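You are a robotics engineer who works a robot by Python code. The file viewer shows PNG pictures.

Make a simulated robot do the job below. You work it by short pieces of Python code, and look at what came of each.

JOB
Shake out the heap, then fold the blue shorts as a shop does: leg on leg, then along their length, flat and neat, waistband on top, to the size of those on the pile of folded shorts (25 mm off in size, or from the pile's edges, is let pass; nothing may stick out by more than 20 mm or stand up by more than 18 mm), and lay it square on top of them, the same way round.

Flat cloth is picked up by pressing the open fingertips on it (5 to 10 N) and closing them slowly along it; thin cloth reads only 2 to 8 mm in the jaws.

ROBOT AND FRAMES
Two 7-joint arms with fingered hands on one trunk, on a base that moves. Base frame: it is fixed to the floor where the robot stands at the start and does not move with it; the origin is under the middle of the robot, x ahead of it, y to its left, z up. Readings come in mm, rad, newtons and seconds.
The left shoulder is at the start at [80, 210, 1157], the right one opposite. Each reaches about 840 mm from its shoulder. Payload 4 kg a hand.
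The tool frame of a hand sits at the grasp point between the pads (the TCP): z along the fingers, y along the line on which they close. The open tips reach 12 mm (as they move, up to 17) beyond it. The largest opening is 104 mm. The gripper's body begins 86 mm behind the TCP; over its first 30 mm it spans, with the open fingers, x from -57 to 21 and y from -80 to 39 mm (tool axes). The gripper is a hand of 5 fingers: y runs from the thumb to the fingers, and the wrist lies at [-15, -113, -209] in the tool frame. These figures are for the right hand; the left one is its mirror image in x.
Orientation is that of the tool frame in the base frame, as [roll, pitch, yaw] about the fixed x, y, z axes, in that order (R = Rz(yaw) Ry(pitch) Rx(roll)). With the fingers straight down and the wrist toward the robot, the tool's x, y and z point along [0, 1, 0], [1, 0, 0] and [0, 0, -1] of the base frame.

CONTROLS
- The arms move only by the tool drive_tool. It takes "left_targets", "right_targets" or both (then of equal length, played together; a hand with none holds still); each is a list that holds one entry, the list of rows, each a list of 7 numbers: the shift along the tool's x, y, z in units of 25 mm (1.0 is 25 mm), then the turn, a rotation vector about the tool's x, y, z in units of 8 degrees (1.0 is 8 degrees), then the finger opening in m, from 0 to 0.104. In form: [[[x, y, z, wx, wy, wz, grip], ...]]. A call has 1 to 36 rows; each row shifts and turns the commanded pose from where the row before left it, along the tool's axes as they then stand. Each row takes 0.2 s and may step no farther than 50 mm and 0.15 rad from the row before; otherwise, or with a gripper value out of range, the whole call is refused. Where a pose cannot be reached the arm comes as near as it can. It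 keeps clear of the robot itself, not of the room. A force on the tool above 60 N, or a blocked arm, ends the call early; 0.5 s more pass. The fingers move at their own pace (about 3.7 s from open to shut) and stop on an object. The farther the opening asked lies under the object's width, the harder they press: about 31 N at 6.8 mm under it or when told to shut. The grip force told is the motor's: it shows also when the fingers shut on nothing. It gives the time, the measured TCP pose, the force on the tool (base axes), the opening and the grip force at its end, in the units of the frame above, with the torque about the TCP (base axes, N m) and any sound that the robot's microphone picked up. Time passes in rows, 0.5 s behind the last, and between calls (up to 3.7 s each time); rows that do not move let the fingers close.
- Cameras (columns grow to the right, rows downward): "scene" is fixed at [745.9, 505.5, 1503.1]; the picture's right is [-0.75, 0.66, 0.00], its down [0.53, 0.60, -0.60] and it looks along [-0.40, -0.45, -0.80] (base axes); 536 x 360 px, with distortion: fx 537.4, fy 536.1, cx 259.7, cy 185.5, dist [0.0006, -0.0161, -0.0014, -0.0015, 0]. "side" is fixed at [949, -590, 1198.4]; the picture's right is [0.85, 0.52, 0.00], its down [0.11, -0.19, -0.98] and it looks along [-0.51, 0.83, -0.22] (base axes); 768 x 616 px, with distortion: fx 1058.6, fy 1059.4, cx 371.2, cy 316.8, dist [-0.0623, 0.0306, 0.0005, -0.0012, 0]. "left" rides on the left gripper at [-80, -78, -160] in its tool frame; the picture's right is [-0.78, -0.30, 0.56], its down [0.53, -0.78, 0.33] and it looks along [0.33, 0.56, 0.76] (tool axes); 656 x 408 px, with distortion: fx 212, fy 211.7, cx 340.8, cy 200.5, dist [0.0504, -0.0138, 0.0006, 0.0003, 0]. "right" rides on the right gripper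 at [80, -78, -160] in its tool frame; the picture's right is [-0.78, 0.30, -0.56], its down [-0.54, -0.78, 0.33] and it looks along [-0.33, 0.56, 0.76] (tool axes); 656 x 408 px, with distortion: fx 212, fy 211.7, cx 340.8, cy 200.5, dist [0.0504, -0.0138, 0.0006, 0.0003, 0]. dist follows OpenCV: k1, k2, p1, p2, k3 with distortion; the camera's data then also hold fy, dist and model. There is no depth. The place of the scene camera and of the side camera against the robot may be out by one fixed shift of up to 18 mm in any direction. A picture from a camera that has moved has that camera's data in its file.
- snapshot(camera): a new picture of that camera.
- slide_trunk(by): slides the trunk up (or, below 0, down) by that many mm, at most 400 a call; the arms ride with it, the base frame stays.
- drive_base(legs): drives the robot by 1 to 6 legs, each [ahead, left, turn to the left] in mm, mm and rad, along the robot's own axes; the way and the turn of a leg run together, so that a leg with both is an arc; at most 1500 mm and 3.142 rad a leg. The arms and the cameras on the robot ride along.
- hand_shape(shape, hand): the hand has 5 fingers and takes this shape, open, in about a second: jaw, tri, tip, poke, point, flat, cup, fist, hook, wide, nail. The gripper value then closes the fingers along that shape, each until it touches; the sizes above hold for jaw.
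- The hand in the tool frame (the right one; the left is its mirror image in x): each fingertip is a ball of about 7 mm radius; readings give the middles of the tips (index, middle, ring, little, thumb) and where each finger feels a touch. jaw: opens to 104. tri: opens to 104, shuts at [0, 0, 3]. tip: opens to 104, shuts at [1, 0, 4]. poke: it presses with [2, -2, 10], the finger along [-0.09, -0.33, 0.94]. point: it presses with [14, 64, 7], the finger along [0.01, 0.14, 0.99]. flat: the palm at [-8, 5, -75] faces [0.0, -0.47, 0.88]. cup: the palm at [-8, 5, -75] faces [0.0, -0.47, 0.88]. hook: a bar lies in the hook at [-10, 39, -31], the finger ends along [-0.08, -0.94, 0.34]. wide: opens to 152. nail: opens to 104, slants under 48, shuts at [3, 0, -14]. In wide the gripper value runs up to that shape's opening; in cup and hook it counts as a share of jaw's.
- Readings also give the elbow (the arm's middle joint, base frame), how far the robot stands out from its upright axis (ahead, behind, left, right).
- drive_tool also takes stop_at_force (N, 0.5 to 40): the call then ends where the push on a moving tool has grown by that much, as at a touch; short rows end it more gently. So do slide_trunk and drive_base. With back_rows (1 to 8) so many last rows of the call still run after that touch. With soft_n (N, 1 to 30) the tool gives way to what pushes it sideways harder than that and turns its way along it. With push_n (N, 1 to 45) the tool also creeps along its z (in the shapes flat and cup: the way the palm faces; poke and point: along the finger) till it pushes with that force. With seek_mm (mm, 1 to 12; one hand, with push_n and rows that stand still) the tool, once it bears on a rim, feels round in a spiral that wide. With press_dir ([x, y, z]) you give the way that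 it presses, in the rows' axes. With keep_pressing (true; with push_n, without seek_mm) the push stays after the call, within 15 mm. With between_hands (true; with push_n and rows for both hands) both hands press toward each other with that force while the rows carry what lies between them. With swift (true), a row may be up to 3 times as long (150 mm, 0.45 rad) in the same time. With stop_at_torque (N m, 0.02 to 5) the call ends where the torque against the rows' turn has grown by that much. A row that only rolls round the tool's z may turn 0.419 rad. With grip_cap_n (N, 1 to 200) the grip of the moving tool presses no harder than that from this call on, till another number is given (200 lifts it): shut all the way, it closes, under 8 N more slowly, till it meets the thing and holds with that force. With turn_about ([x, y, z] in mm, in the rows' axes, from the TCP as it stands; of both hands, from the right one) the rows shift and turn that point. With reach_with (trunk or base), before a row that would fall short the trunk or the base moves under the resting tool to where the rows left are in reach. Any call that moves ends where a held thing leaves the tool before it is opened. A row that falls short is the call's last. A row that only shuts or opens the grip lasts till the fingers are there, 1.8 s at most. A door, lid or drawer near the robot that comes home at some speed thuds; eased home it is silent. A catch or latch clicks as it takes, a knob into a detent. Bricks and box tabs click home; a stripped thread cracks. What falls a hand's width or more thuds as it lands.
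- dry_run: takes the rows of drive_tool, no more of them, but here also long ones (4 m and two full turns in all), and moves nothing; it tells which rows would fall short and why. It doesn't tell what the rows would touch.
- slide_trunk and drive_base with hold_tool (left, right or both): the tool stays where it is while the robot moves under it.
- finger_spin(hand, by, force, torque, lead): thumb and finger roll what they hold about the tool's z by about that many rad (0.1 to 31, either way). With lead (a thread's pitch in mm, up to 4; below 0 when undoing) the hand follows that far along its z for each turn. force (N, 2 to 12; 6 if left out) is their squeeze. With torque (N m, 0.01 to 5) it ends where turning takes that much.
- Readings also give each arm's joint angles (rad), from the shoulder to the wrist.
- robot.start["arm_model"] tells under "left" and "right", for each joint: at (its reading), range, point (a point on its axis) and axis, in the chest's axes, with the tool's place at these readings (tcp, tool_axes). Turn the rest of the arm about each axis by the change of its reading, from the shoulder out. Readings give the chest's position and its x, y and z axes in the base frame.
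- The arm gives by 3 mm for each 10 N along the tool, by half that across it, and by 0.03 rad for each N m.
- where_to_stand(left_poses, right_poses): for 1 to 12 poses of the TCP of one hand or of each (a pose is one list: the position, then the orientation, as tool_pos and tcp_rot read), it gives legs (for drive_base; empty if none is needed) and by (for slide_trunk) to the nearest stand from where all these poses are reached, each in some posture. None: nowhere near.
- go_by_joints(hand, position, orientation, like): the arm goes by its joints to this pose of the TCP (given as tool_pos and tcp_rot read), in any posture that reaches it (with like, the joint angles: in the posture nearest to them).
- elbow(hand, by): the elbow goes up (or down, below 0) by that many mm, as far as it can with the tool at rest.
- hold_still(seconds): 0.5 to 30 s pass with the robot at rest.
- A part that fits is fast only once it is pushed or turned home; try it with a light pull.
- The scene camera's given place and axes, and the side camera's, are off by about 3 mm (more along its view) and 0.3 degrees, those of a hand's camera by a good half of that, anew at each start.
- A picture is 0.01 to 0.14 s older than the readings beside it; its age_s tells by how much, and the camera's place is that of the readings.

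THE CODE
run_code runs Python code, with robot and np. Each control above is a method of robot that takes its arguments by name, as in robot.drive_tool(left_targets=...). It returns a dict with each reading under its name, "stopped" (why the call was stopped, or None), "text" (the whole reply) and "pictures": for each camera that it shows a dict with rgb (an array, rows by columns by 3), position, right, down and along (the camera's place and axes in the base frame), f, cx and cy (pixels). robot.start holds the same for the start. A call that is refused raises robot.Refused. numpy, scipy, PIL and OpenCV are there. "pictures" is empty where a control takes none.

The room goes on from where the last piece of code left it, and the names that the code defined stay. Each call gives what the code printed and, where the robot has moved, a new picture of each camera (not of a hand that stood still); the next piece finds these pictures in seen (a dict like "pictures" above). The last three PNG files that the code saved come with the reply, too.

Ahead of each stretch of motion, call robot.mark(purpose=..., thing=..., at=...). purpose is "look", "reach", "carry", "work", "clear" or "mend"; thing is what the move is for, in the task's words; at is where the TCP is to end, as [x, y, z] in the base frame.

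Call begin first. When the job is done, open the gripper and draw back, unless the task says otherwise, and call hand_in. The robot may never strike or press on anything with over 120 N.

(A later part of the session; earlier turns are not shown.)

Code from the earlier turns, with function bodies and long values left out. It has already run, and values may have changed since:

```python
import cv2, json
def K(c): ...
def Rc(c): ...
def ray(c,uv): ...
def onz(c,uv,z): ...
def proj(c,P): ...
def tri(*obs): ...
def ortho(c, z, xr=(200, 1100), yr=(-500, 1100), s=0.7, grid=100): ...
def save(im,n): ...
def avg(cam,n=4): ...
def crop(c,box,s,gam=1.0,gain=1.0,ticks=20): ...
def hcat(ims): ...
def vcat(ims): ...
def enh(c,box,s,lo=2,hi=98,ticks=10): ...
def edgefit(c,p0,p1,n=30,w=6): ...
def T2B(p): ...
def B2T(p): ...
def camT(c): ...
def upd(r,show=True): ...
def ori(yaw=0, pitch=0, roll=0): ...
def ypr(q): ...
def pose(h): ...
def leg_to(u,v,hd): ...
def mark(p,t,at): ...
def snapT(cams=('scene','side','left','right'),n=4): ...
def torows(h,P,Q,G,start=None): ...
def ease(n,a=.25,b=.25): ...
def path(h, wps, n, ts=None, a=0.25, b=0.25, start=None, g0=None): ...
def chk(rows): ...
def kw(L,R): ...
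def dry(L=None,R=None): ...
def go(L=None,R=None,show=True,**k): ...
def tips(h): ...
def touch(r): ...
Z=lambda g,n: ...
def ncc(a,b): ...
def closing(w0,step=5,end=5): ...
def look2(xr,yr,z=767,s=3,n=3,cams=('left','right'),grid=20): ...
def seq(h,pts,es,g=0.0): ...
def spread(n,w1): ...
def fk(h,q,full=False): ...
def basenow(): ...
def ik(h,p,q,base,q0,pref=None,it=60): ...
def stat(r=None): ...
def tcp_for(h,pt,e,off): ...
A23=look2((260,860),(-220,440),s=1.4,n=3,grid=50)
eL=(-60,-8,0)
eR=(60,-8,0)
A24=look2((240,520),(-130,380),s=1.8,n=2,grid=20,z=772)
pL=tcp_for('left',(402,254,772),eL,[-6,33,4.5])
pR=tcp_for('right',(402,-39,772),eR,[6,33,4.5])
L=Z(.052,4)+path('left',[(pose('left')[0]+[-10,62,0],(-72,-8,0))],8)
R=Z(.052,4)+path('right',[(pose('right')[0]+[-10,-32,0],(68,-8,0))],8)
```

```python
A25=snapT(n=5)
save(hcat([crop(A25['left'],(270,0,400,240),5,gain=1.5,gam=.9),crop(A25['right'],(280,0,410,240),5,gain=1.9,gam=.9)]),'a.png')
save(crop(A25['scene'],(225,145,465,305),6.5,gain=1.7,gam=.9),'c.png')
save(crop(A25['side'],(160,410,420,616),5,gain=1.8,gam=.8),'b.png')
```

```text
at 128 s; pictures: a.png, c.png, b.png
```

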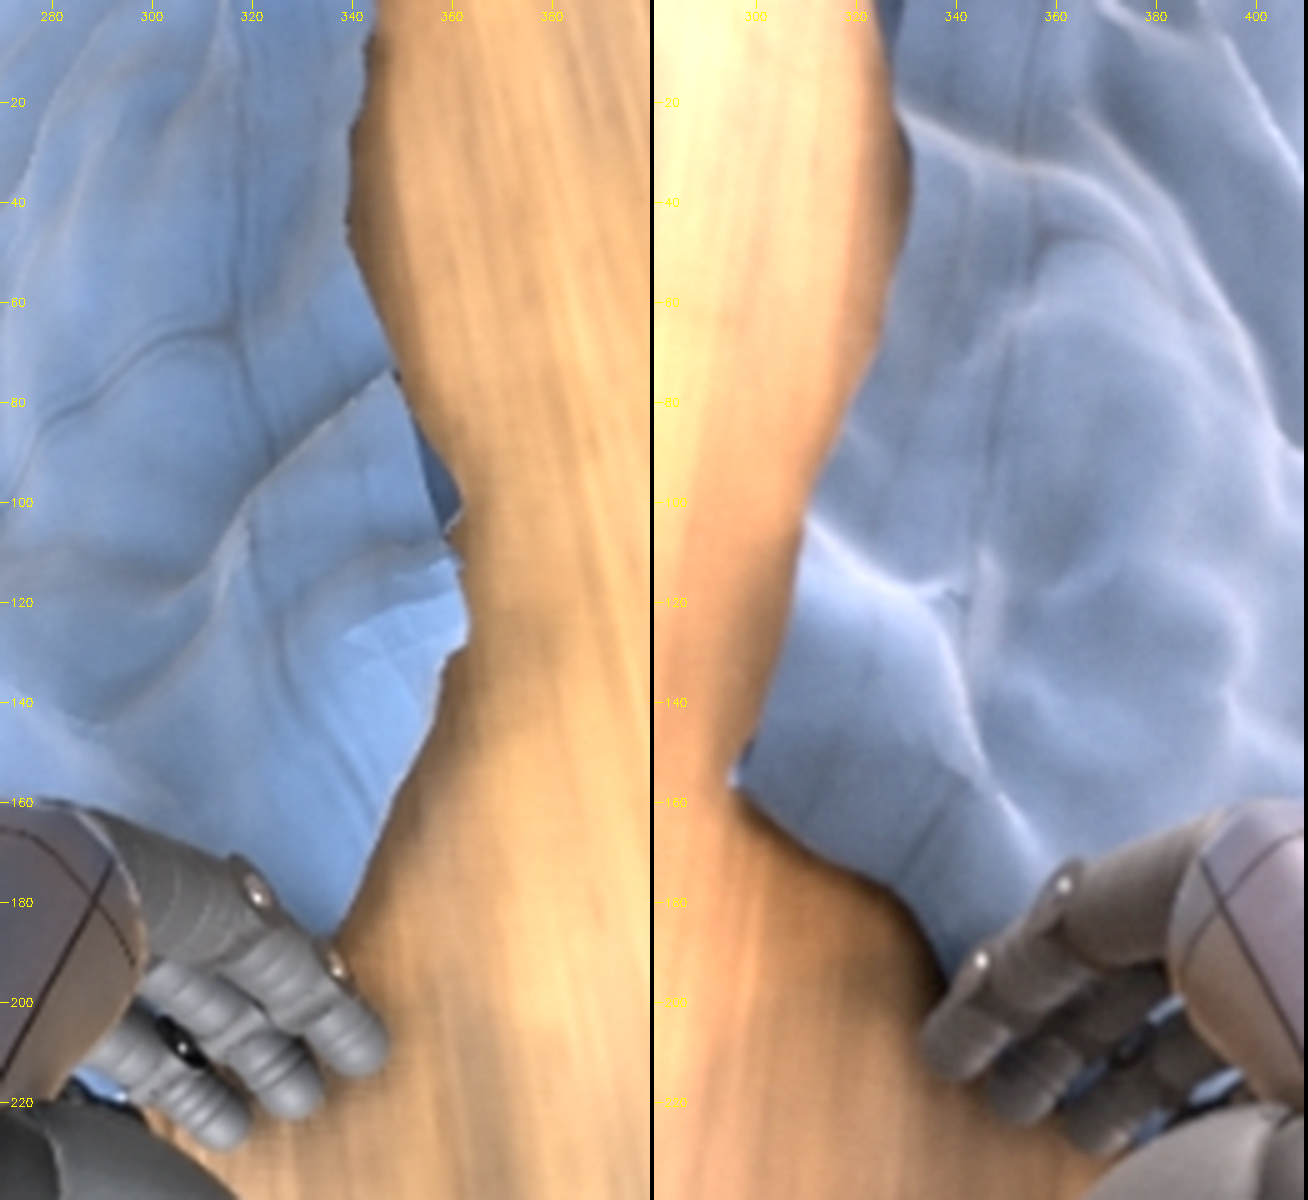

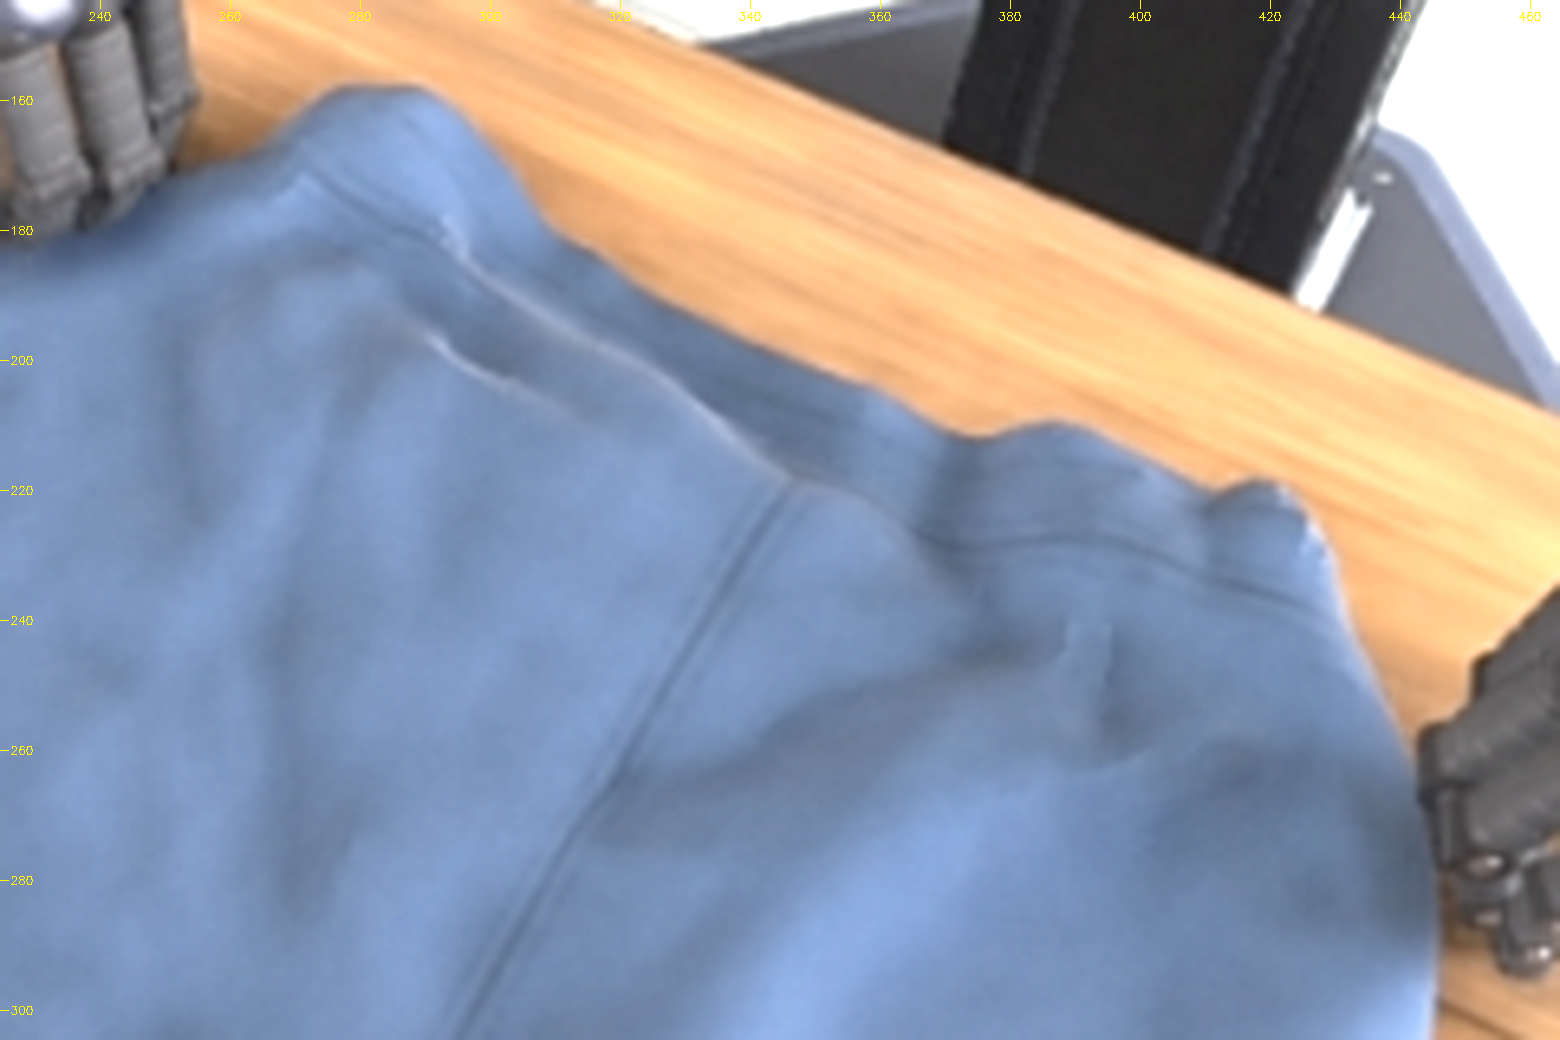

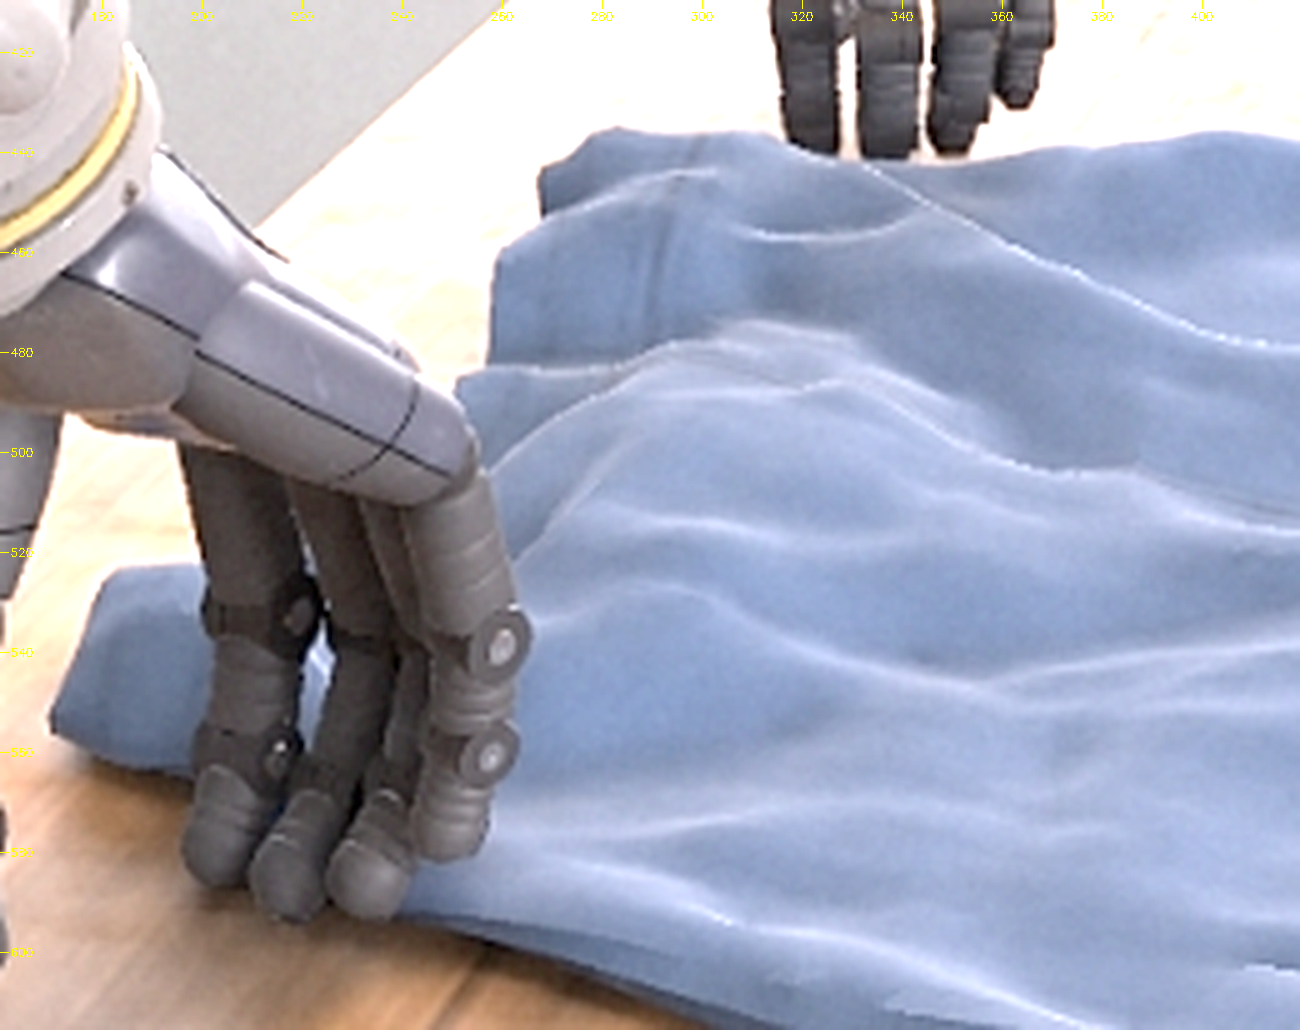

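```python
def blue(c):
    g=c['rgb'].astype(float);return cv2.GaussianBlur((g[...,2]-g[...,0])/(g.sum(2)+30),(0,0),.6)
def onu(c,uv,u):
    o,d=ray(c,uv);return o+d*(u-o[0])/d[0]
m=blue(A25['scene'])
for x in range(268,432,6):
    ys=np.where(m[150:260,x]>.04)[0];ys=[y for y in ys if (m[150+y:150+y+8,x]>.04).all() and A25['scene']['rgb'][150+y+3,x,2]>85]
    y=150+ys[0]-.5;print(x,y,onu(A25['scene'],(x,y),346).round())
print('tucked corner',tri((A25['left'],(362,101)),(A24['right'],(266,35))), onz(A25['left'],(362,101),765))
```

```text
268 165.5 [346. -40. 763.]
274 160.5 [346. -28. 784.]
280 158.5 [346. -17. 796.]
286 158.5 [346.  -5. 803.]
292 160.5 [346.   6. 805.]
298 165.5 [346.  18. 799.]
304 172.5 [346.  30. 788.]
310 180.5 [346.  43. 774.]
316 184.5 [346.  54. 770.]
322 189.5 [346.  66. 764.]
328 192.5 [346.  78. 763.]
334 195.5 [346.  89. 763.]
340 207.5 [346. 104. 737.]
346 213.5 [346. 117. 728.]
352 202.5 [346. 122. 766.]
358 204.5 [346. 133. 767.]
364 207.5 [346. 144. 767.]
370 231.5 [346. 165. 708.]
376 218.5 [346. 168. 752.]
382 211.5 [346. 174. 777.]
388 210.5 [346. 182. 787.]
394 212.5 [346. 192. 788.]
400 215.5 [346. 203. 788.]
406 218.5 [346. 213. 787.]
412 222.5 [346. 224. 784.]
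418 220.5 [346. 231. 795.]
424 223.5 [346. 241. 794.]
430 236.5 [346. 258. 769.]
tucked corner (array([344.5, 204.9, 769.9]), [0.2, 0.2]) [345.83377352 200.19494978 765.        ]
at 128 s; pictures: none, as the robot has not moved
```

```python
mark('mend','tucked waistband corner of the blue shorts',[374,180,774])
L=path('left',[((380,335,830),(-75,-3,0),56),((376,215,850),(-80,1,0),56),((374,181,820),(-80,2,0),56),((374,180,779),(-80,2,0),56)],13)
R=path('right',[((375,-103,812),(70,-8,0),52),((350,-75,830),(75,-8,0),52)],13)
r=go(L,R)
r=go(Z(.056,5)+closing(56,5,3),None,push_n=8);print(tips('left').round(1))
A26=snapT(('left','right'),2)
save(hcat([crop(A26['left'],(250,120,430,340),4,gain=1.5),crop(A26['right'],(260,0,460,240),4,gain=1.7,gam=.9)]),'a.png')
```

```text
stopped: None clock 130.8
left T [373.4 180.8 776.4] ypr [-79.8   1.4  -0.3] F [ 1.4 -1.5  3.4] w 55.4 gf 0.0 elb [ 160.  515. 1032.]
right T [350.4 -75.3 829.8] ypr [74.9 -8.1 -0.2] F [ 0.9 -1.5  0. ] w 52.3 gf 0.1 elb [ 113. -351. 1095.]
base T [-33. 115.] hd 0.0 chest z 1237.7
q [0.944, 0.799, -1.81, 1.515, 1.307, -0.864, -0.878] [1.251, 1.054, -1.887, 1.759, 1.351, -1.014, -0.796]
stopped: None clock 137.1
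left T [373.7 180.2 772.7] ypr [-79.8   1.9  -0.4] F [ 0.8 -1.1  8.9] w 8.6 gf 31.0 elb [ 158.  512. 1030.]
right T [350.5 -75.3 829.8] ypr [74.9 -8.1 -0.2] F [ 1.4 -2.2  0.2] w 52.3 gf 0.1 elb [ 113. -351. 1095.]
base T [-33. 116.] hd 0.0 chest z 1237.7
q [0.946, 0.789, -1.808, 1.501, 1.314, -0.859, -0.899] [1.251, 1.054, -1.887, 1.758, 1.351, -1.014, -0.798]
[[370.1 166.6 770.9]
 [386.3 173.9 770.9]
 [401.8 176.9 773.1]
 [417.1 177.1 784.7]
 [373.2 180.5 773.7]]
at 137 s; pictures: scene, right, left, side, a.png
```

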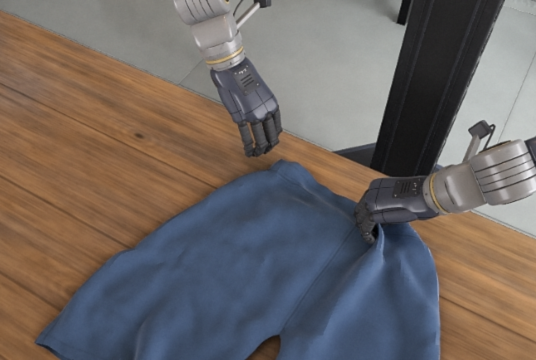

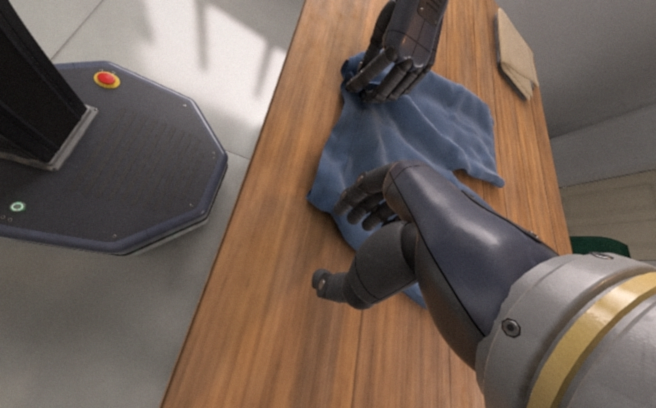

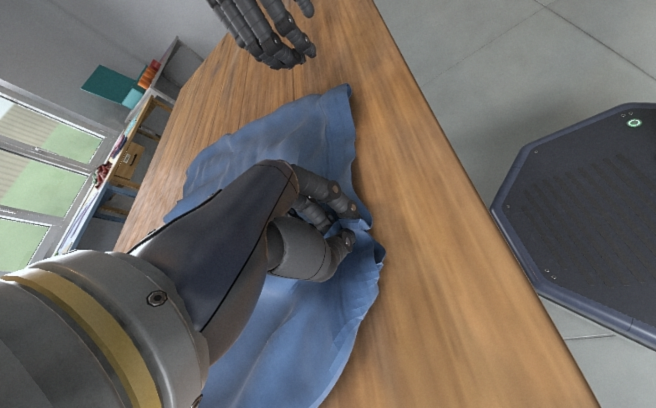

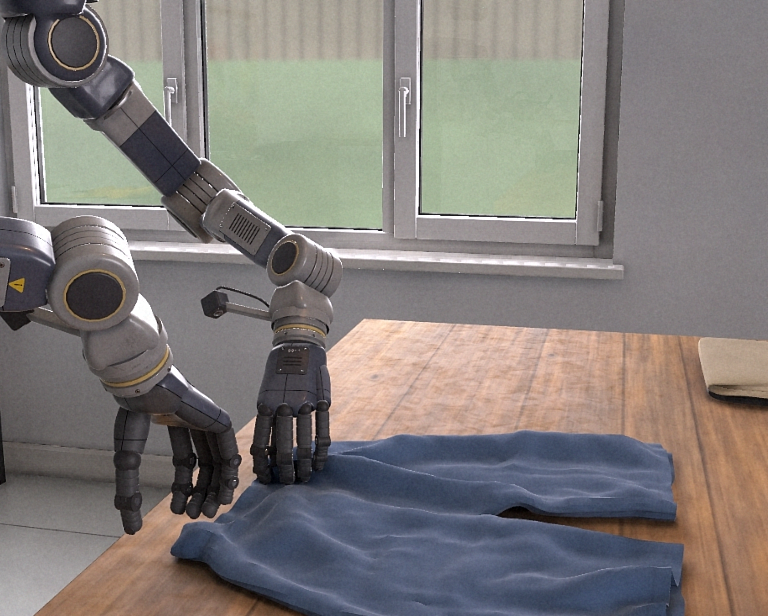

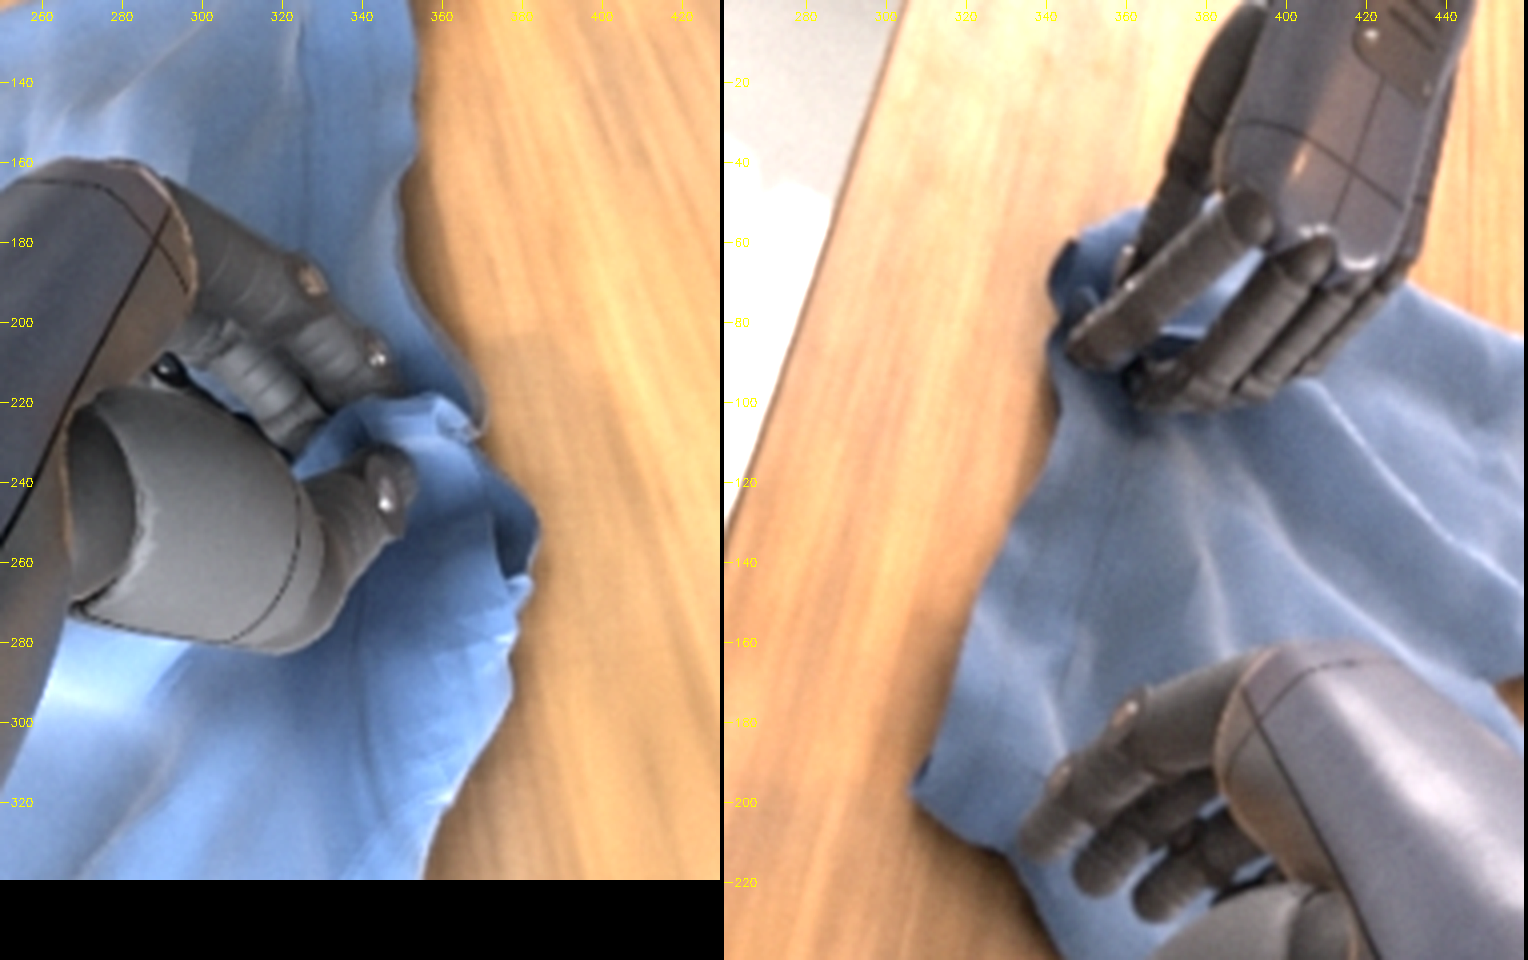

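```python
mark('mend','tucked waistband corner of the blue shorts',[365,195,885])
r=go(path('left',[((372,185,830),(-82,2,0)),((365,195,885),(-85,0,0))],7),None)
A27=snapT(n=2)
save(hcat([crop(A27['left'],(250,100,450,360),3.6,gain=1.5),crop(A27['right'],(260,0,460,240),4,gain=1.7,gam=.9)]),'a.png')
```

```text
stopped: None clock 139.3
left T [364.8 194.6 881.3] ypr [-84.9  -0.3   0.2] F [ 2.4 -1.5 -2.6] w 3.1 gf 31.0 elb [ 179.  542. 1076.]
right T [350.6 -75.2 829.8] ypr [75.  -8.1 -0.1] F [ 0.5 -0.8  0.6] w 52.3 gf 0.0 elb [ 113. -351. 1095.]
base T [-33. 115.] hd 0.0 chest z 1238.0
q [0.948, 0.991, -1.676, 1.761, 1.396, -1.087, -0.745] [1.253, 1.054, -1.888, 1.759, 1.351, -1.012, -0.798]
at 140 s; pictures: scene, left, side, a.png
```

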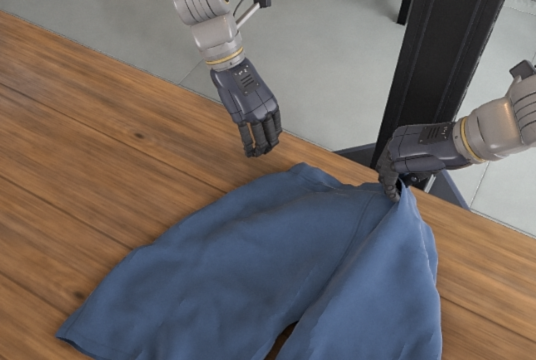

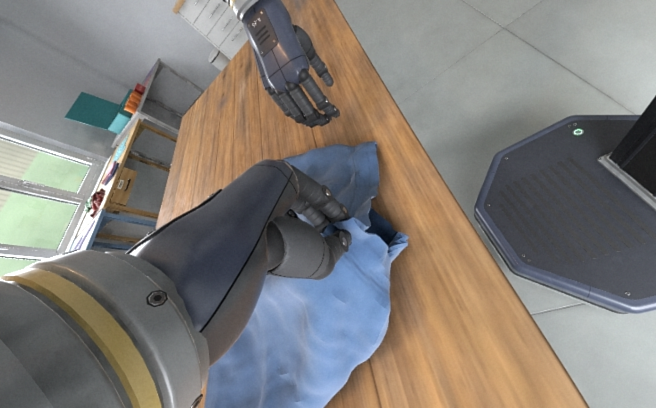

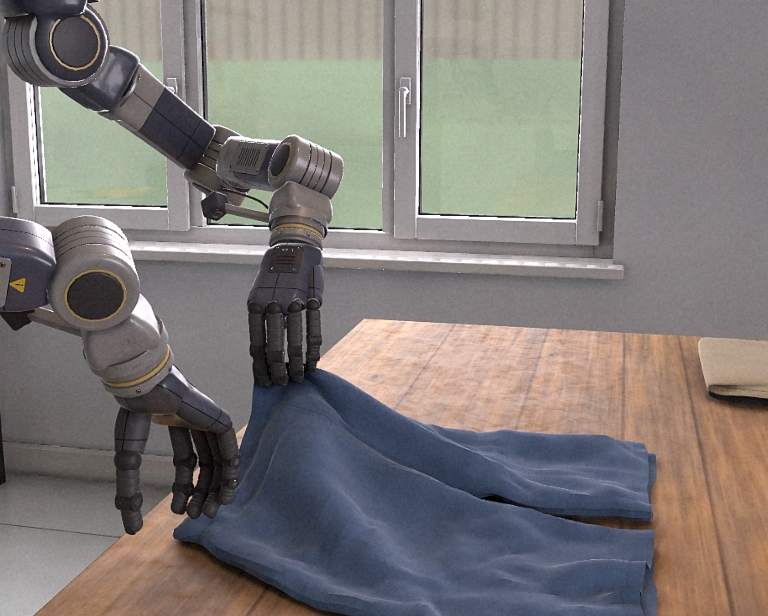

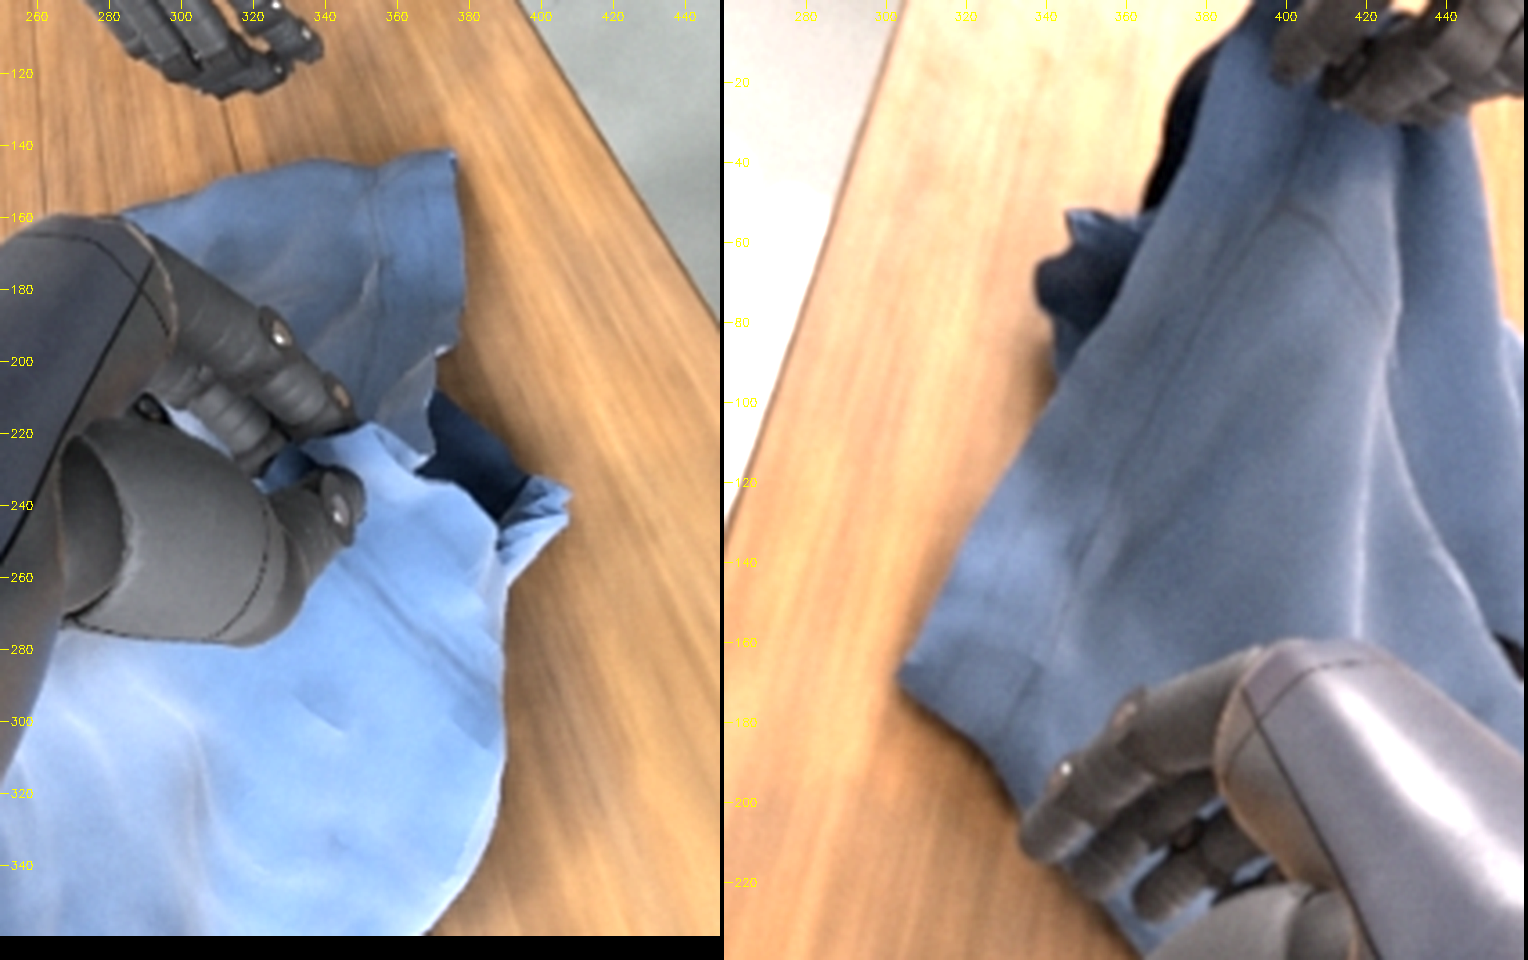

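```python
A27=snapT(n=6)
save(hcat([crop(A27['left'],(355,200,425,290),10,gain=1.6,gam=.7,ticks=10),crop(A27['right'],(325,0,405,110),8.2,gain=2.6,gam=.7,ticks=10)]),'a.png')
print(tri((A27['left'],(407,238)),(A27['right'],(338,68))),tri((A27['left'],(407,245)),(A27['right'],(345,53))),tri((A27['left'],(392,258)),(A27['right'],(364,53))))
print('B',tri((A27['left'],(376,141)),(A27['right'],(303,168))))
```

```text
(array([335.1, 182.4, 776.1]), [0.6, 0.6]) (array([334.9, 194.8, 792.2]), [0.5, 0.5]) (array([356.9, 204.1, 802.1]), [2.1, 2.1])
B (array([320.4,  10.8, 770.4]), [0.1, 0.1])
at 140 s; pictures: a.png
```

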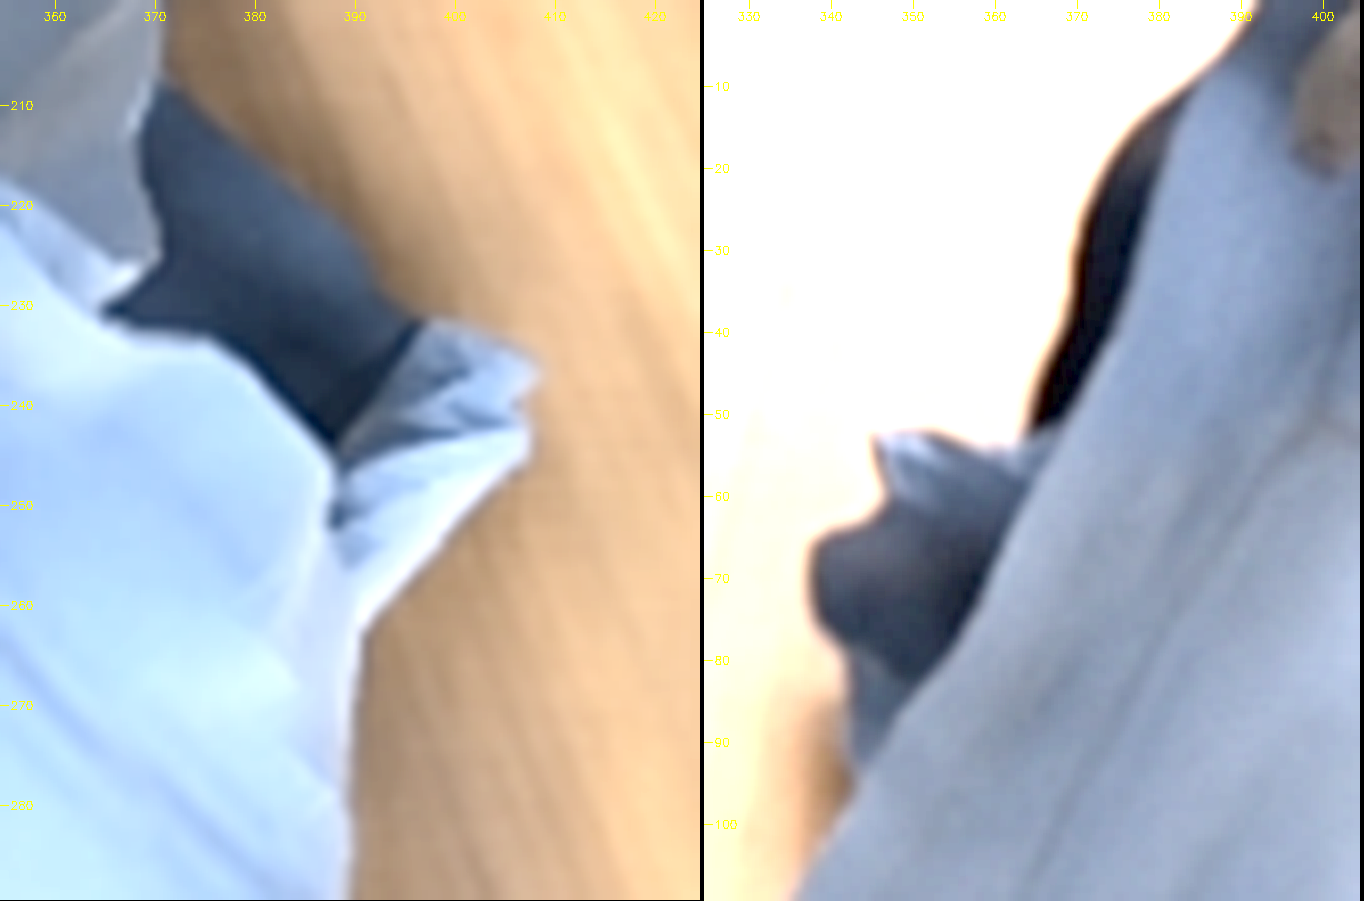

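```python
mark('mend','tucked waistband corner of the blue shorts',[352,85,782])
L=path('left',[((358,120,870),(-85,0,0)),((354,90,825),(-85,0,0)),((352,85,784),(-85,0,0))],9)
r=go(L,None)
mark('mend','tucked waistband corner of the blue shorts',[345,235,850])
L=Z(.036,5)+path('left',[((352,88,845),(-85,0,0),36),((345,170,870),(-82,-4,0),40),((345,245,850),(-80,-8,0),40)],11,g0=.036)
r=go(L,None)
A28=look2((240,520),(-130,380),s=1.8,n=3,grid=20,z=768)
save(crop(A28['scene'],(225,135,465,305),6,gain=1.7,gam=.9),'c.png')
```

```text
stopped: None clock 142.0
left T [351.6  85.  783.8] ypr [-85.2   0.1  -0.2] F [ 2.  -0.6  1.3] w 3.1 gf 31.2 elb [ 218.  465. 1032.]
right T [350.6 -75.5 829.7] ypr [75.  -8.  -0.1] F [ 1.5 -0.3  0.7] w 52.3 gf 0.0 elb [ 113. -351. 1095.]
base T [-33. 115.] hd 0.0 chest z 1237.1
q [0.597, 0.806, -1.745, 1.501, 1.164, -0.829, -0.607] [1.253, 1.054, -1.887, 1.761, 1.351, -1.014, -0.796]
stopped: None clock 146.2
left T [344.7 245.3 850.6] ypr [-80.   -7.8  -0.1] F [ 1.8 -2.  -0.3] w 40.6 gf 0.1 elb [ 152.  563. 1084.]
right T [350.8 -75.1 829.7] ypr [75.  -8.1 -0.1] F [ 0.2 -0.9  2.5] w 52.3 gf 0.2 elb [ 113. -351. 1095.]
base T [-33. 115.] hd 0.0 chest z 1237.1
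q [1.082, 1.019, -1.813, 1.819, 1.279, -1.08, -0.658] [1.251, 1.054, -1.885, 1.759, 1.351, -1.014, -0.796]
at 146 s; pictures: scene, left, side, o.png, c.png
```

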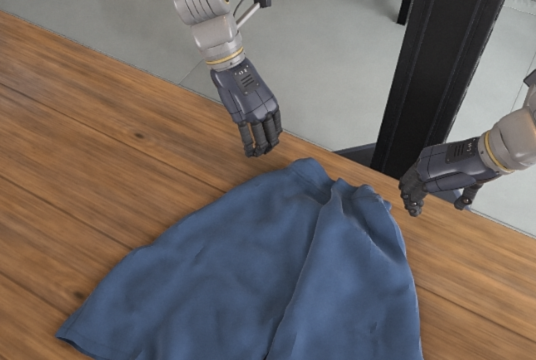

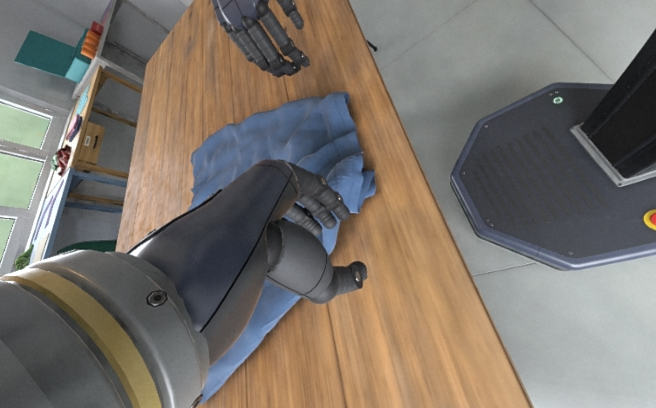

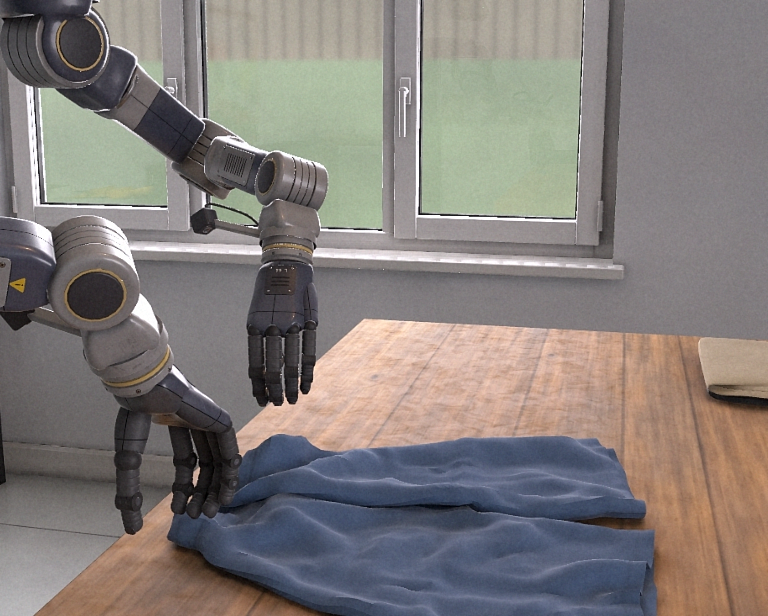

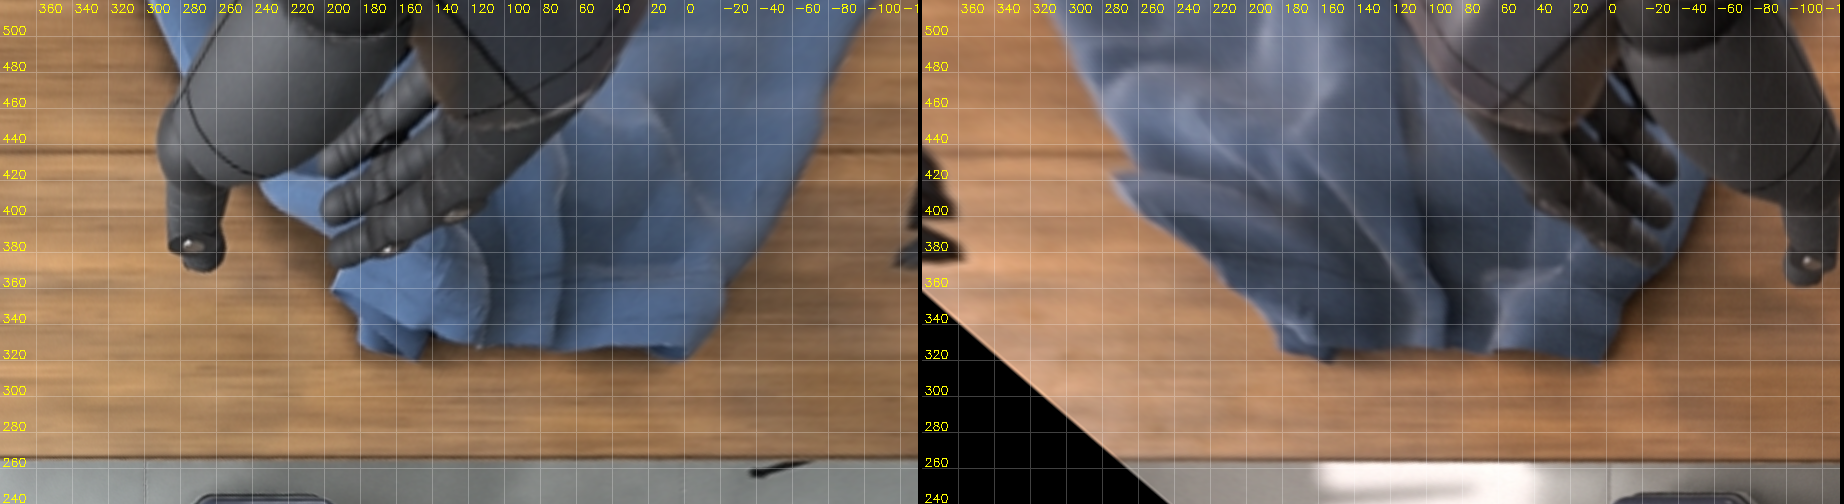

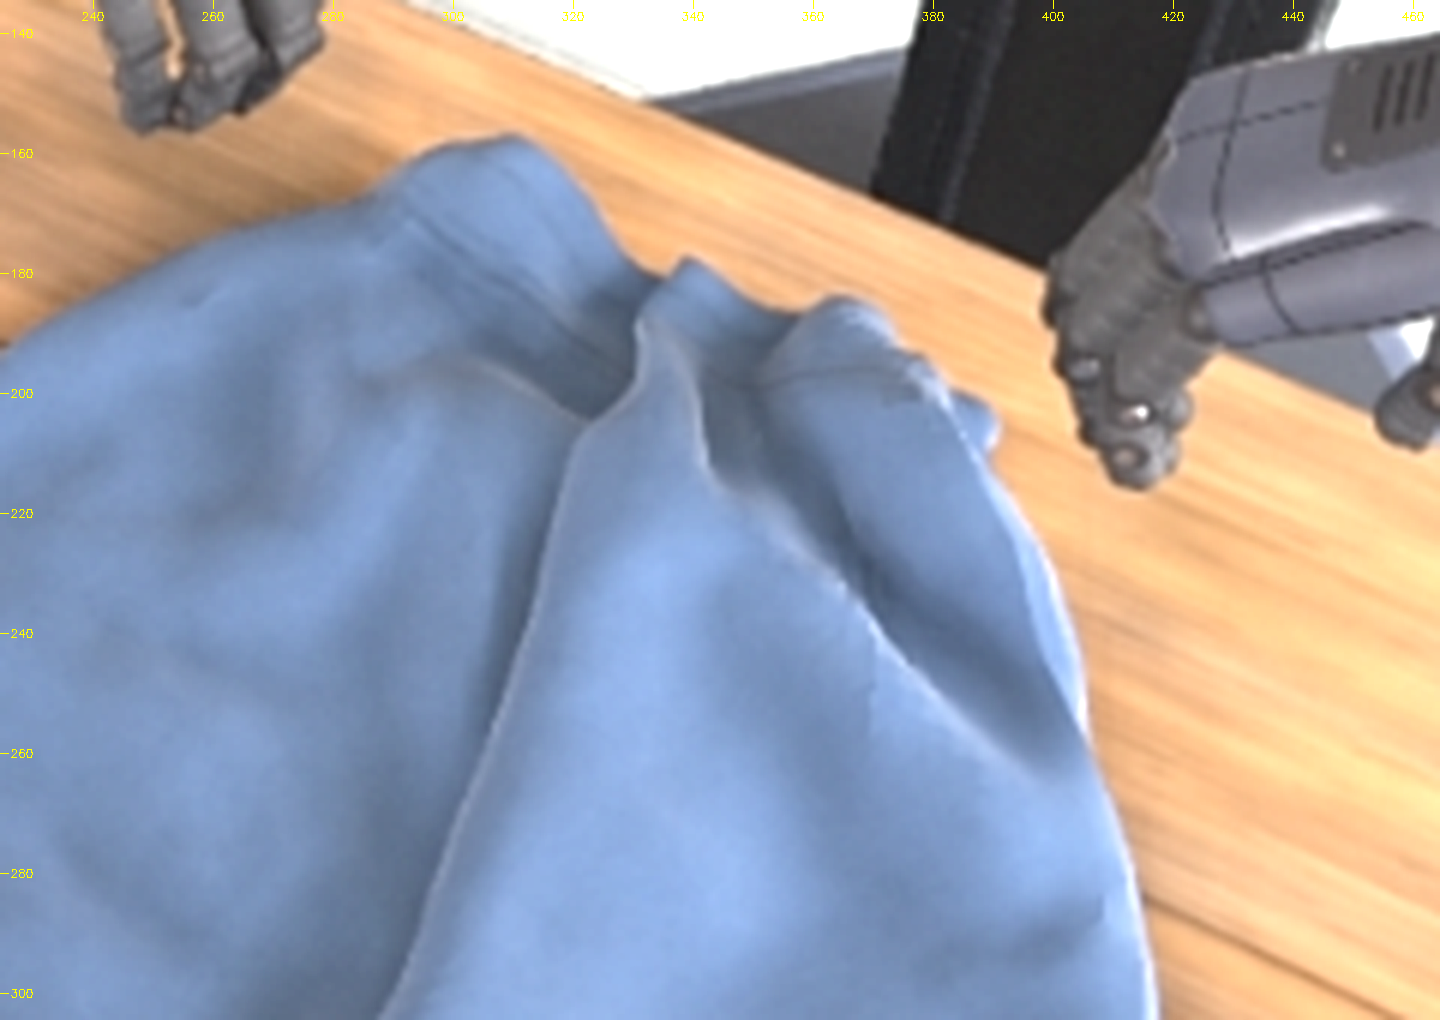

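```python
A28=snapT(n=6)
save(hcat([crop(A28['left'],(315,85,390,225),8,gain=1.5,gam=.9,ticks=10),crop(A28['right'],(295,30,405,190),7,gain=2,gam=.9,ticks=10)]),'a.png')
```

```text
at 146 s; pictures: a.png
```

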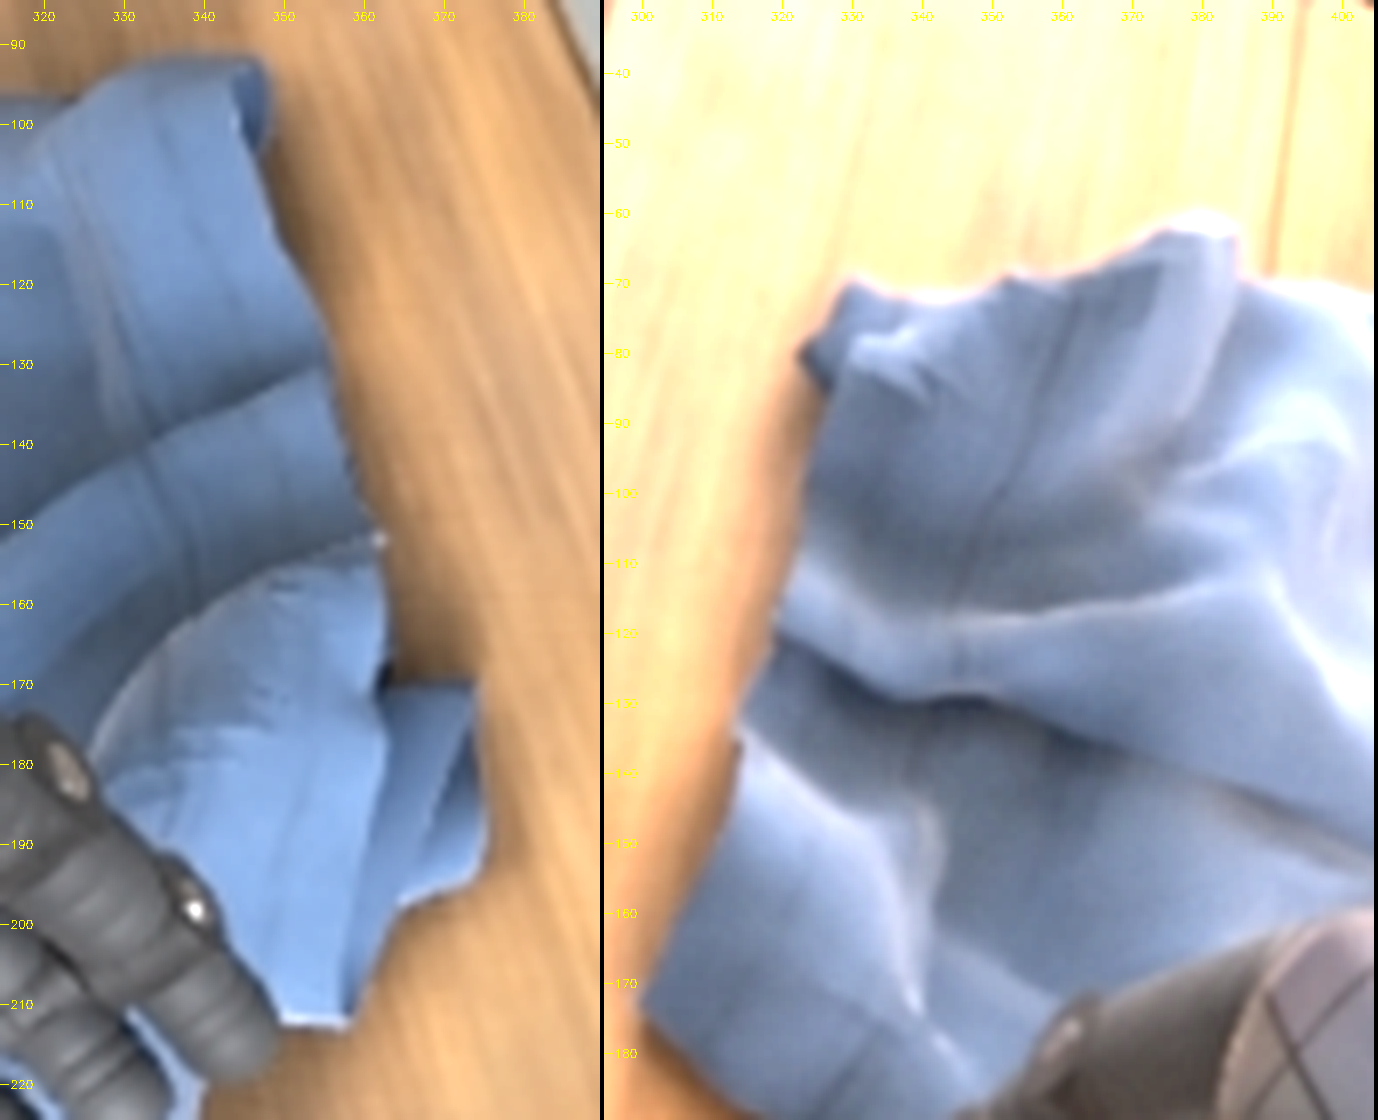

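```python
def epi(c1,uv1,c2,zs):
    return [(z,onz(c1,uv1,z)[:2].round(),proj(c2,onz(c1,uv1,z))[0].round()) for z in zs]
print('A',epi(A28['left'],(358,213),A28['right'],[765,775,785,795,805]))
print('A scene',epi(A28['left'],(358,213),A28['scene'],[765,775,785,795,805]))
print('B',tri((A28['right'],(300,172)),(A28['left'],(347,93))), onz(A28['right'],(300,172),766))
for uv in [(312,186),(330,196),(340,215),(352,235)]: print(onz(A28['right'],uv,766).round())
save(hcat([ortho(A28[k],785,xr=(290,470),yr=(110,310),s=3,grid=20) for k in ['left','right','scene']]),'o.png')
```

```text
A [(765, array([360., 196.]), array([350.,  77.])), (775, array([356., 199.]), array([351.,  69.])), (785, array([352., 203.]), array([353.,  60.])), (795, array([348., 206.]), array([355.,  52.])), (805, array([344., 210.]), array([357.,  42.]))]
A scene [(765, array([360., 196.]), array([390., 228.])), (775, array([356., 199.]), array([394., 223.])), (785, array([352., 203.]), array([398., 219.])), (795, array([348., 206.]), array([403., 215.])), (805, array([344., 210.]), array([407., 210.]))]
B (array([319. ,   4.4, 770.6]), [0.8, 0.8]) [319.30059908   6.52995821 766.        ]
[338.  -5. 766.]
[365. -10. 766.]
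[384. -30. 766.]
[406. -51. 766.]
at 146 s; pictures: o.png
```

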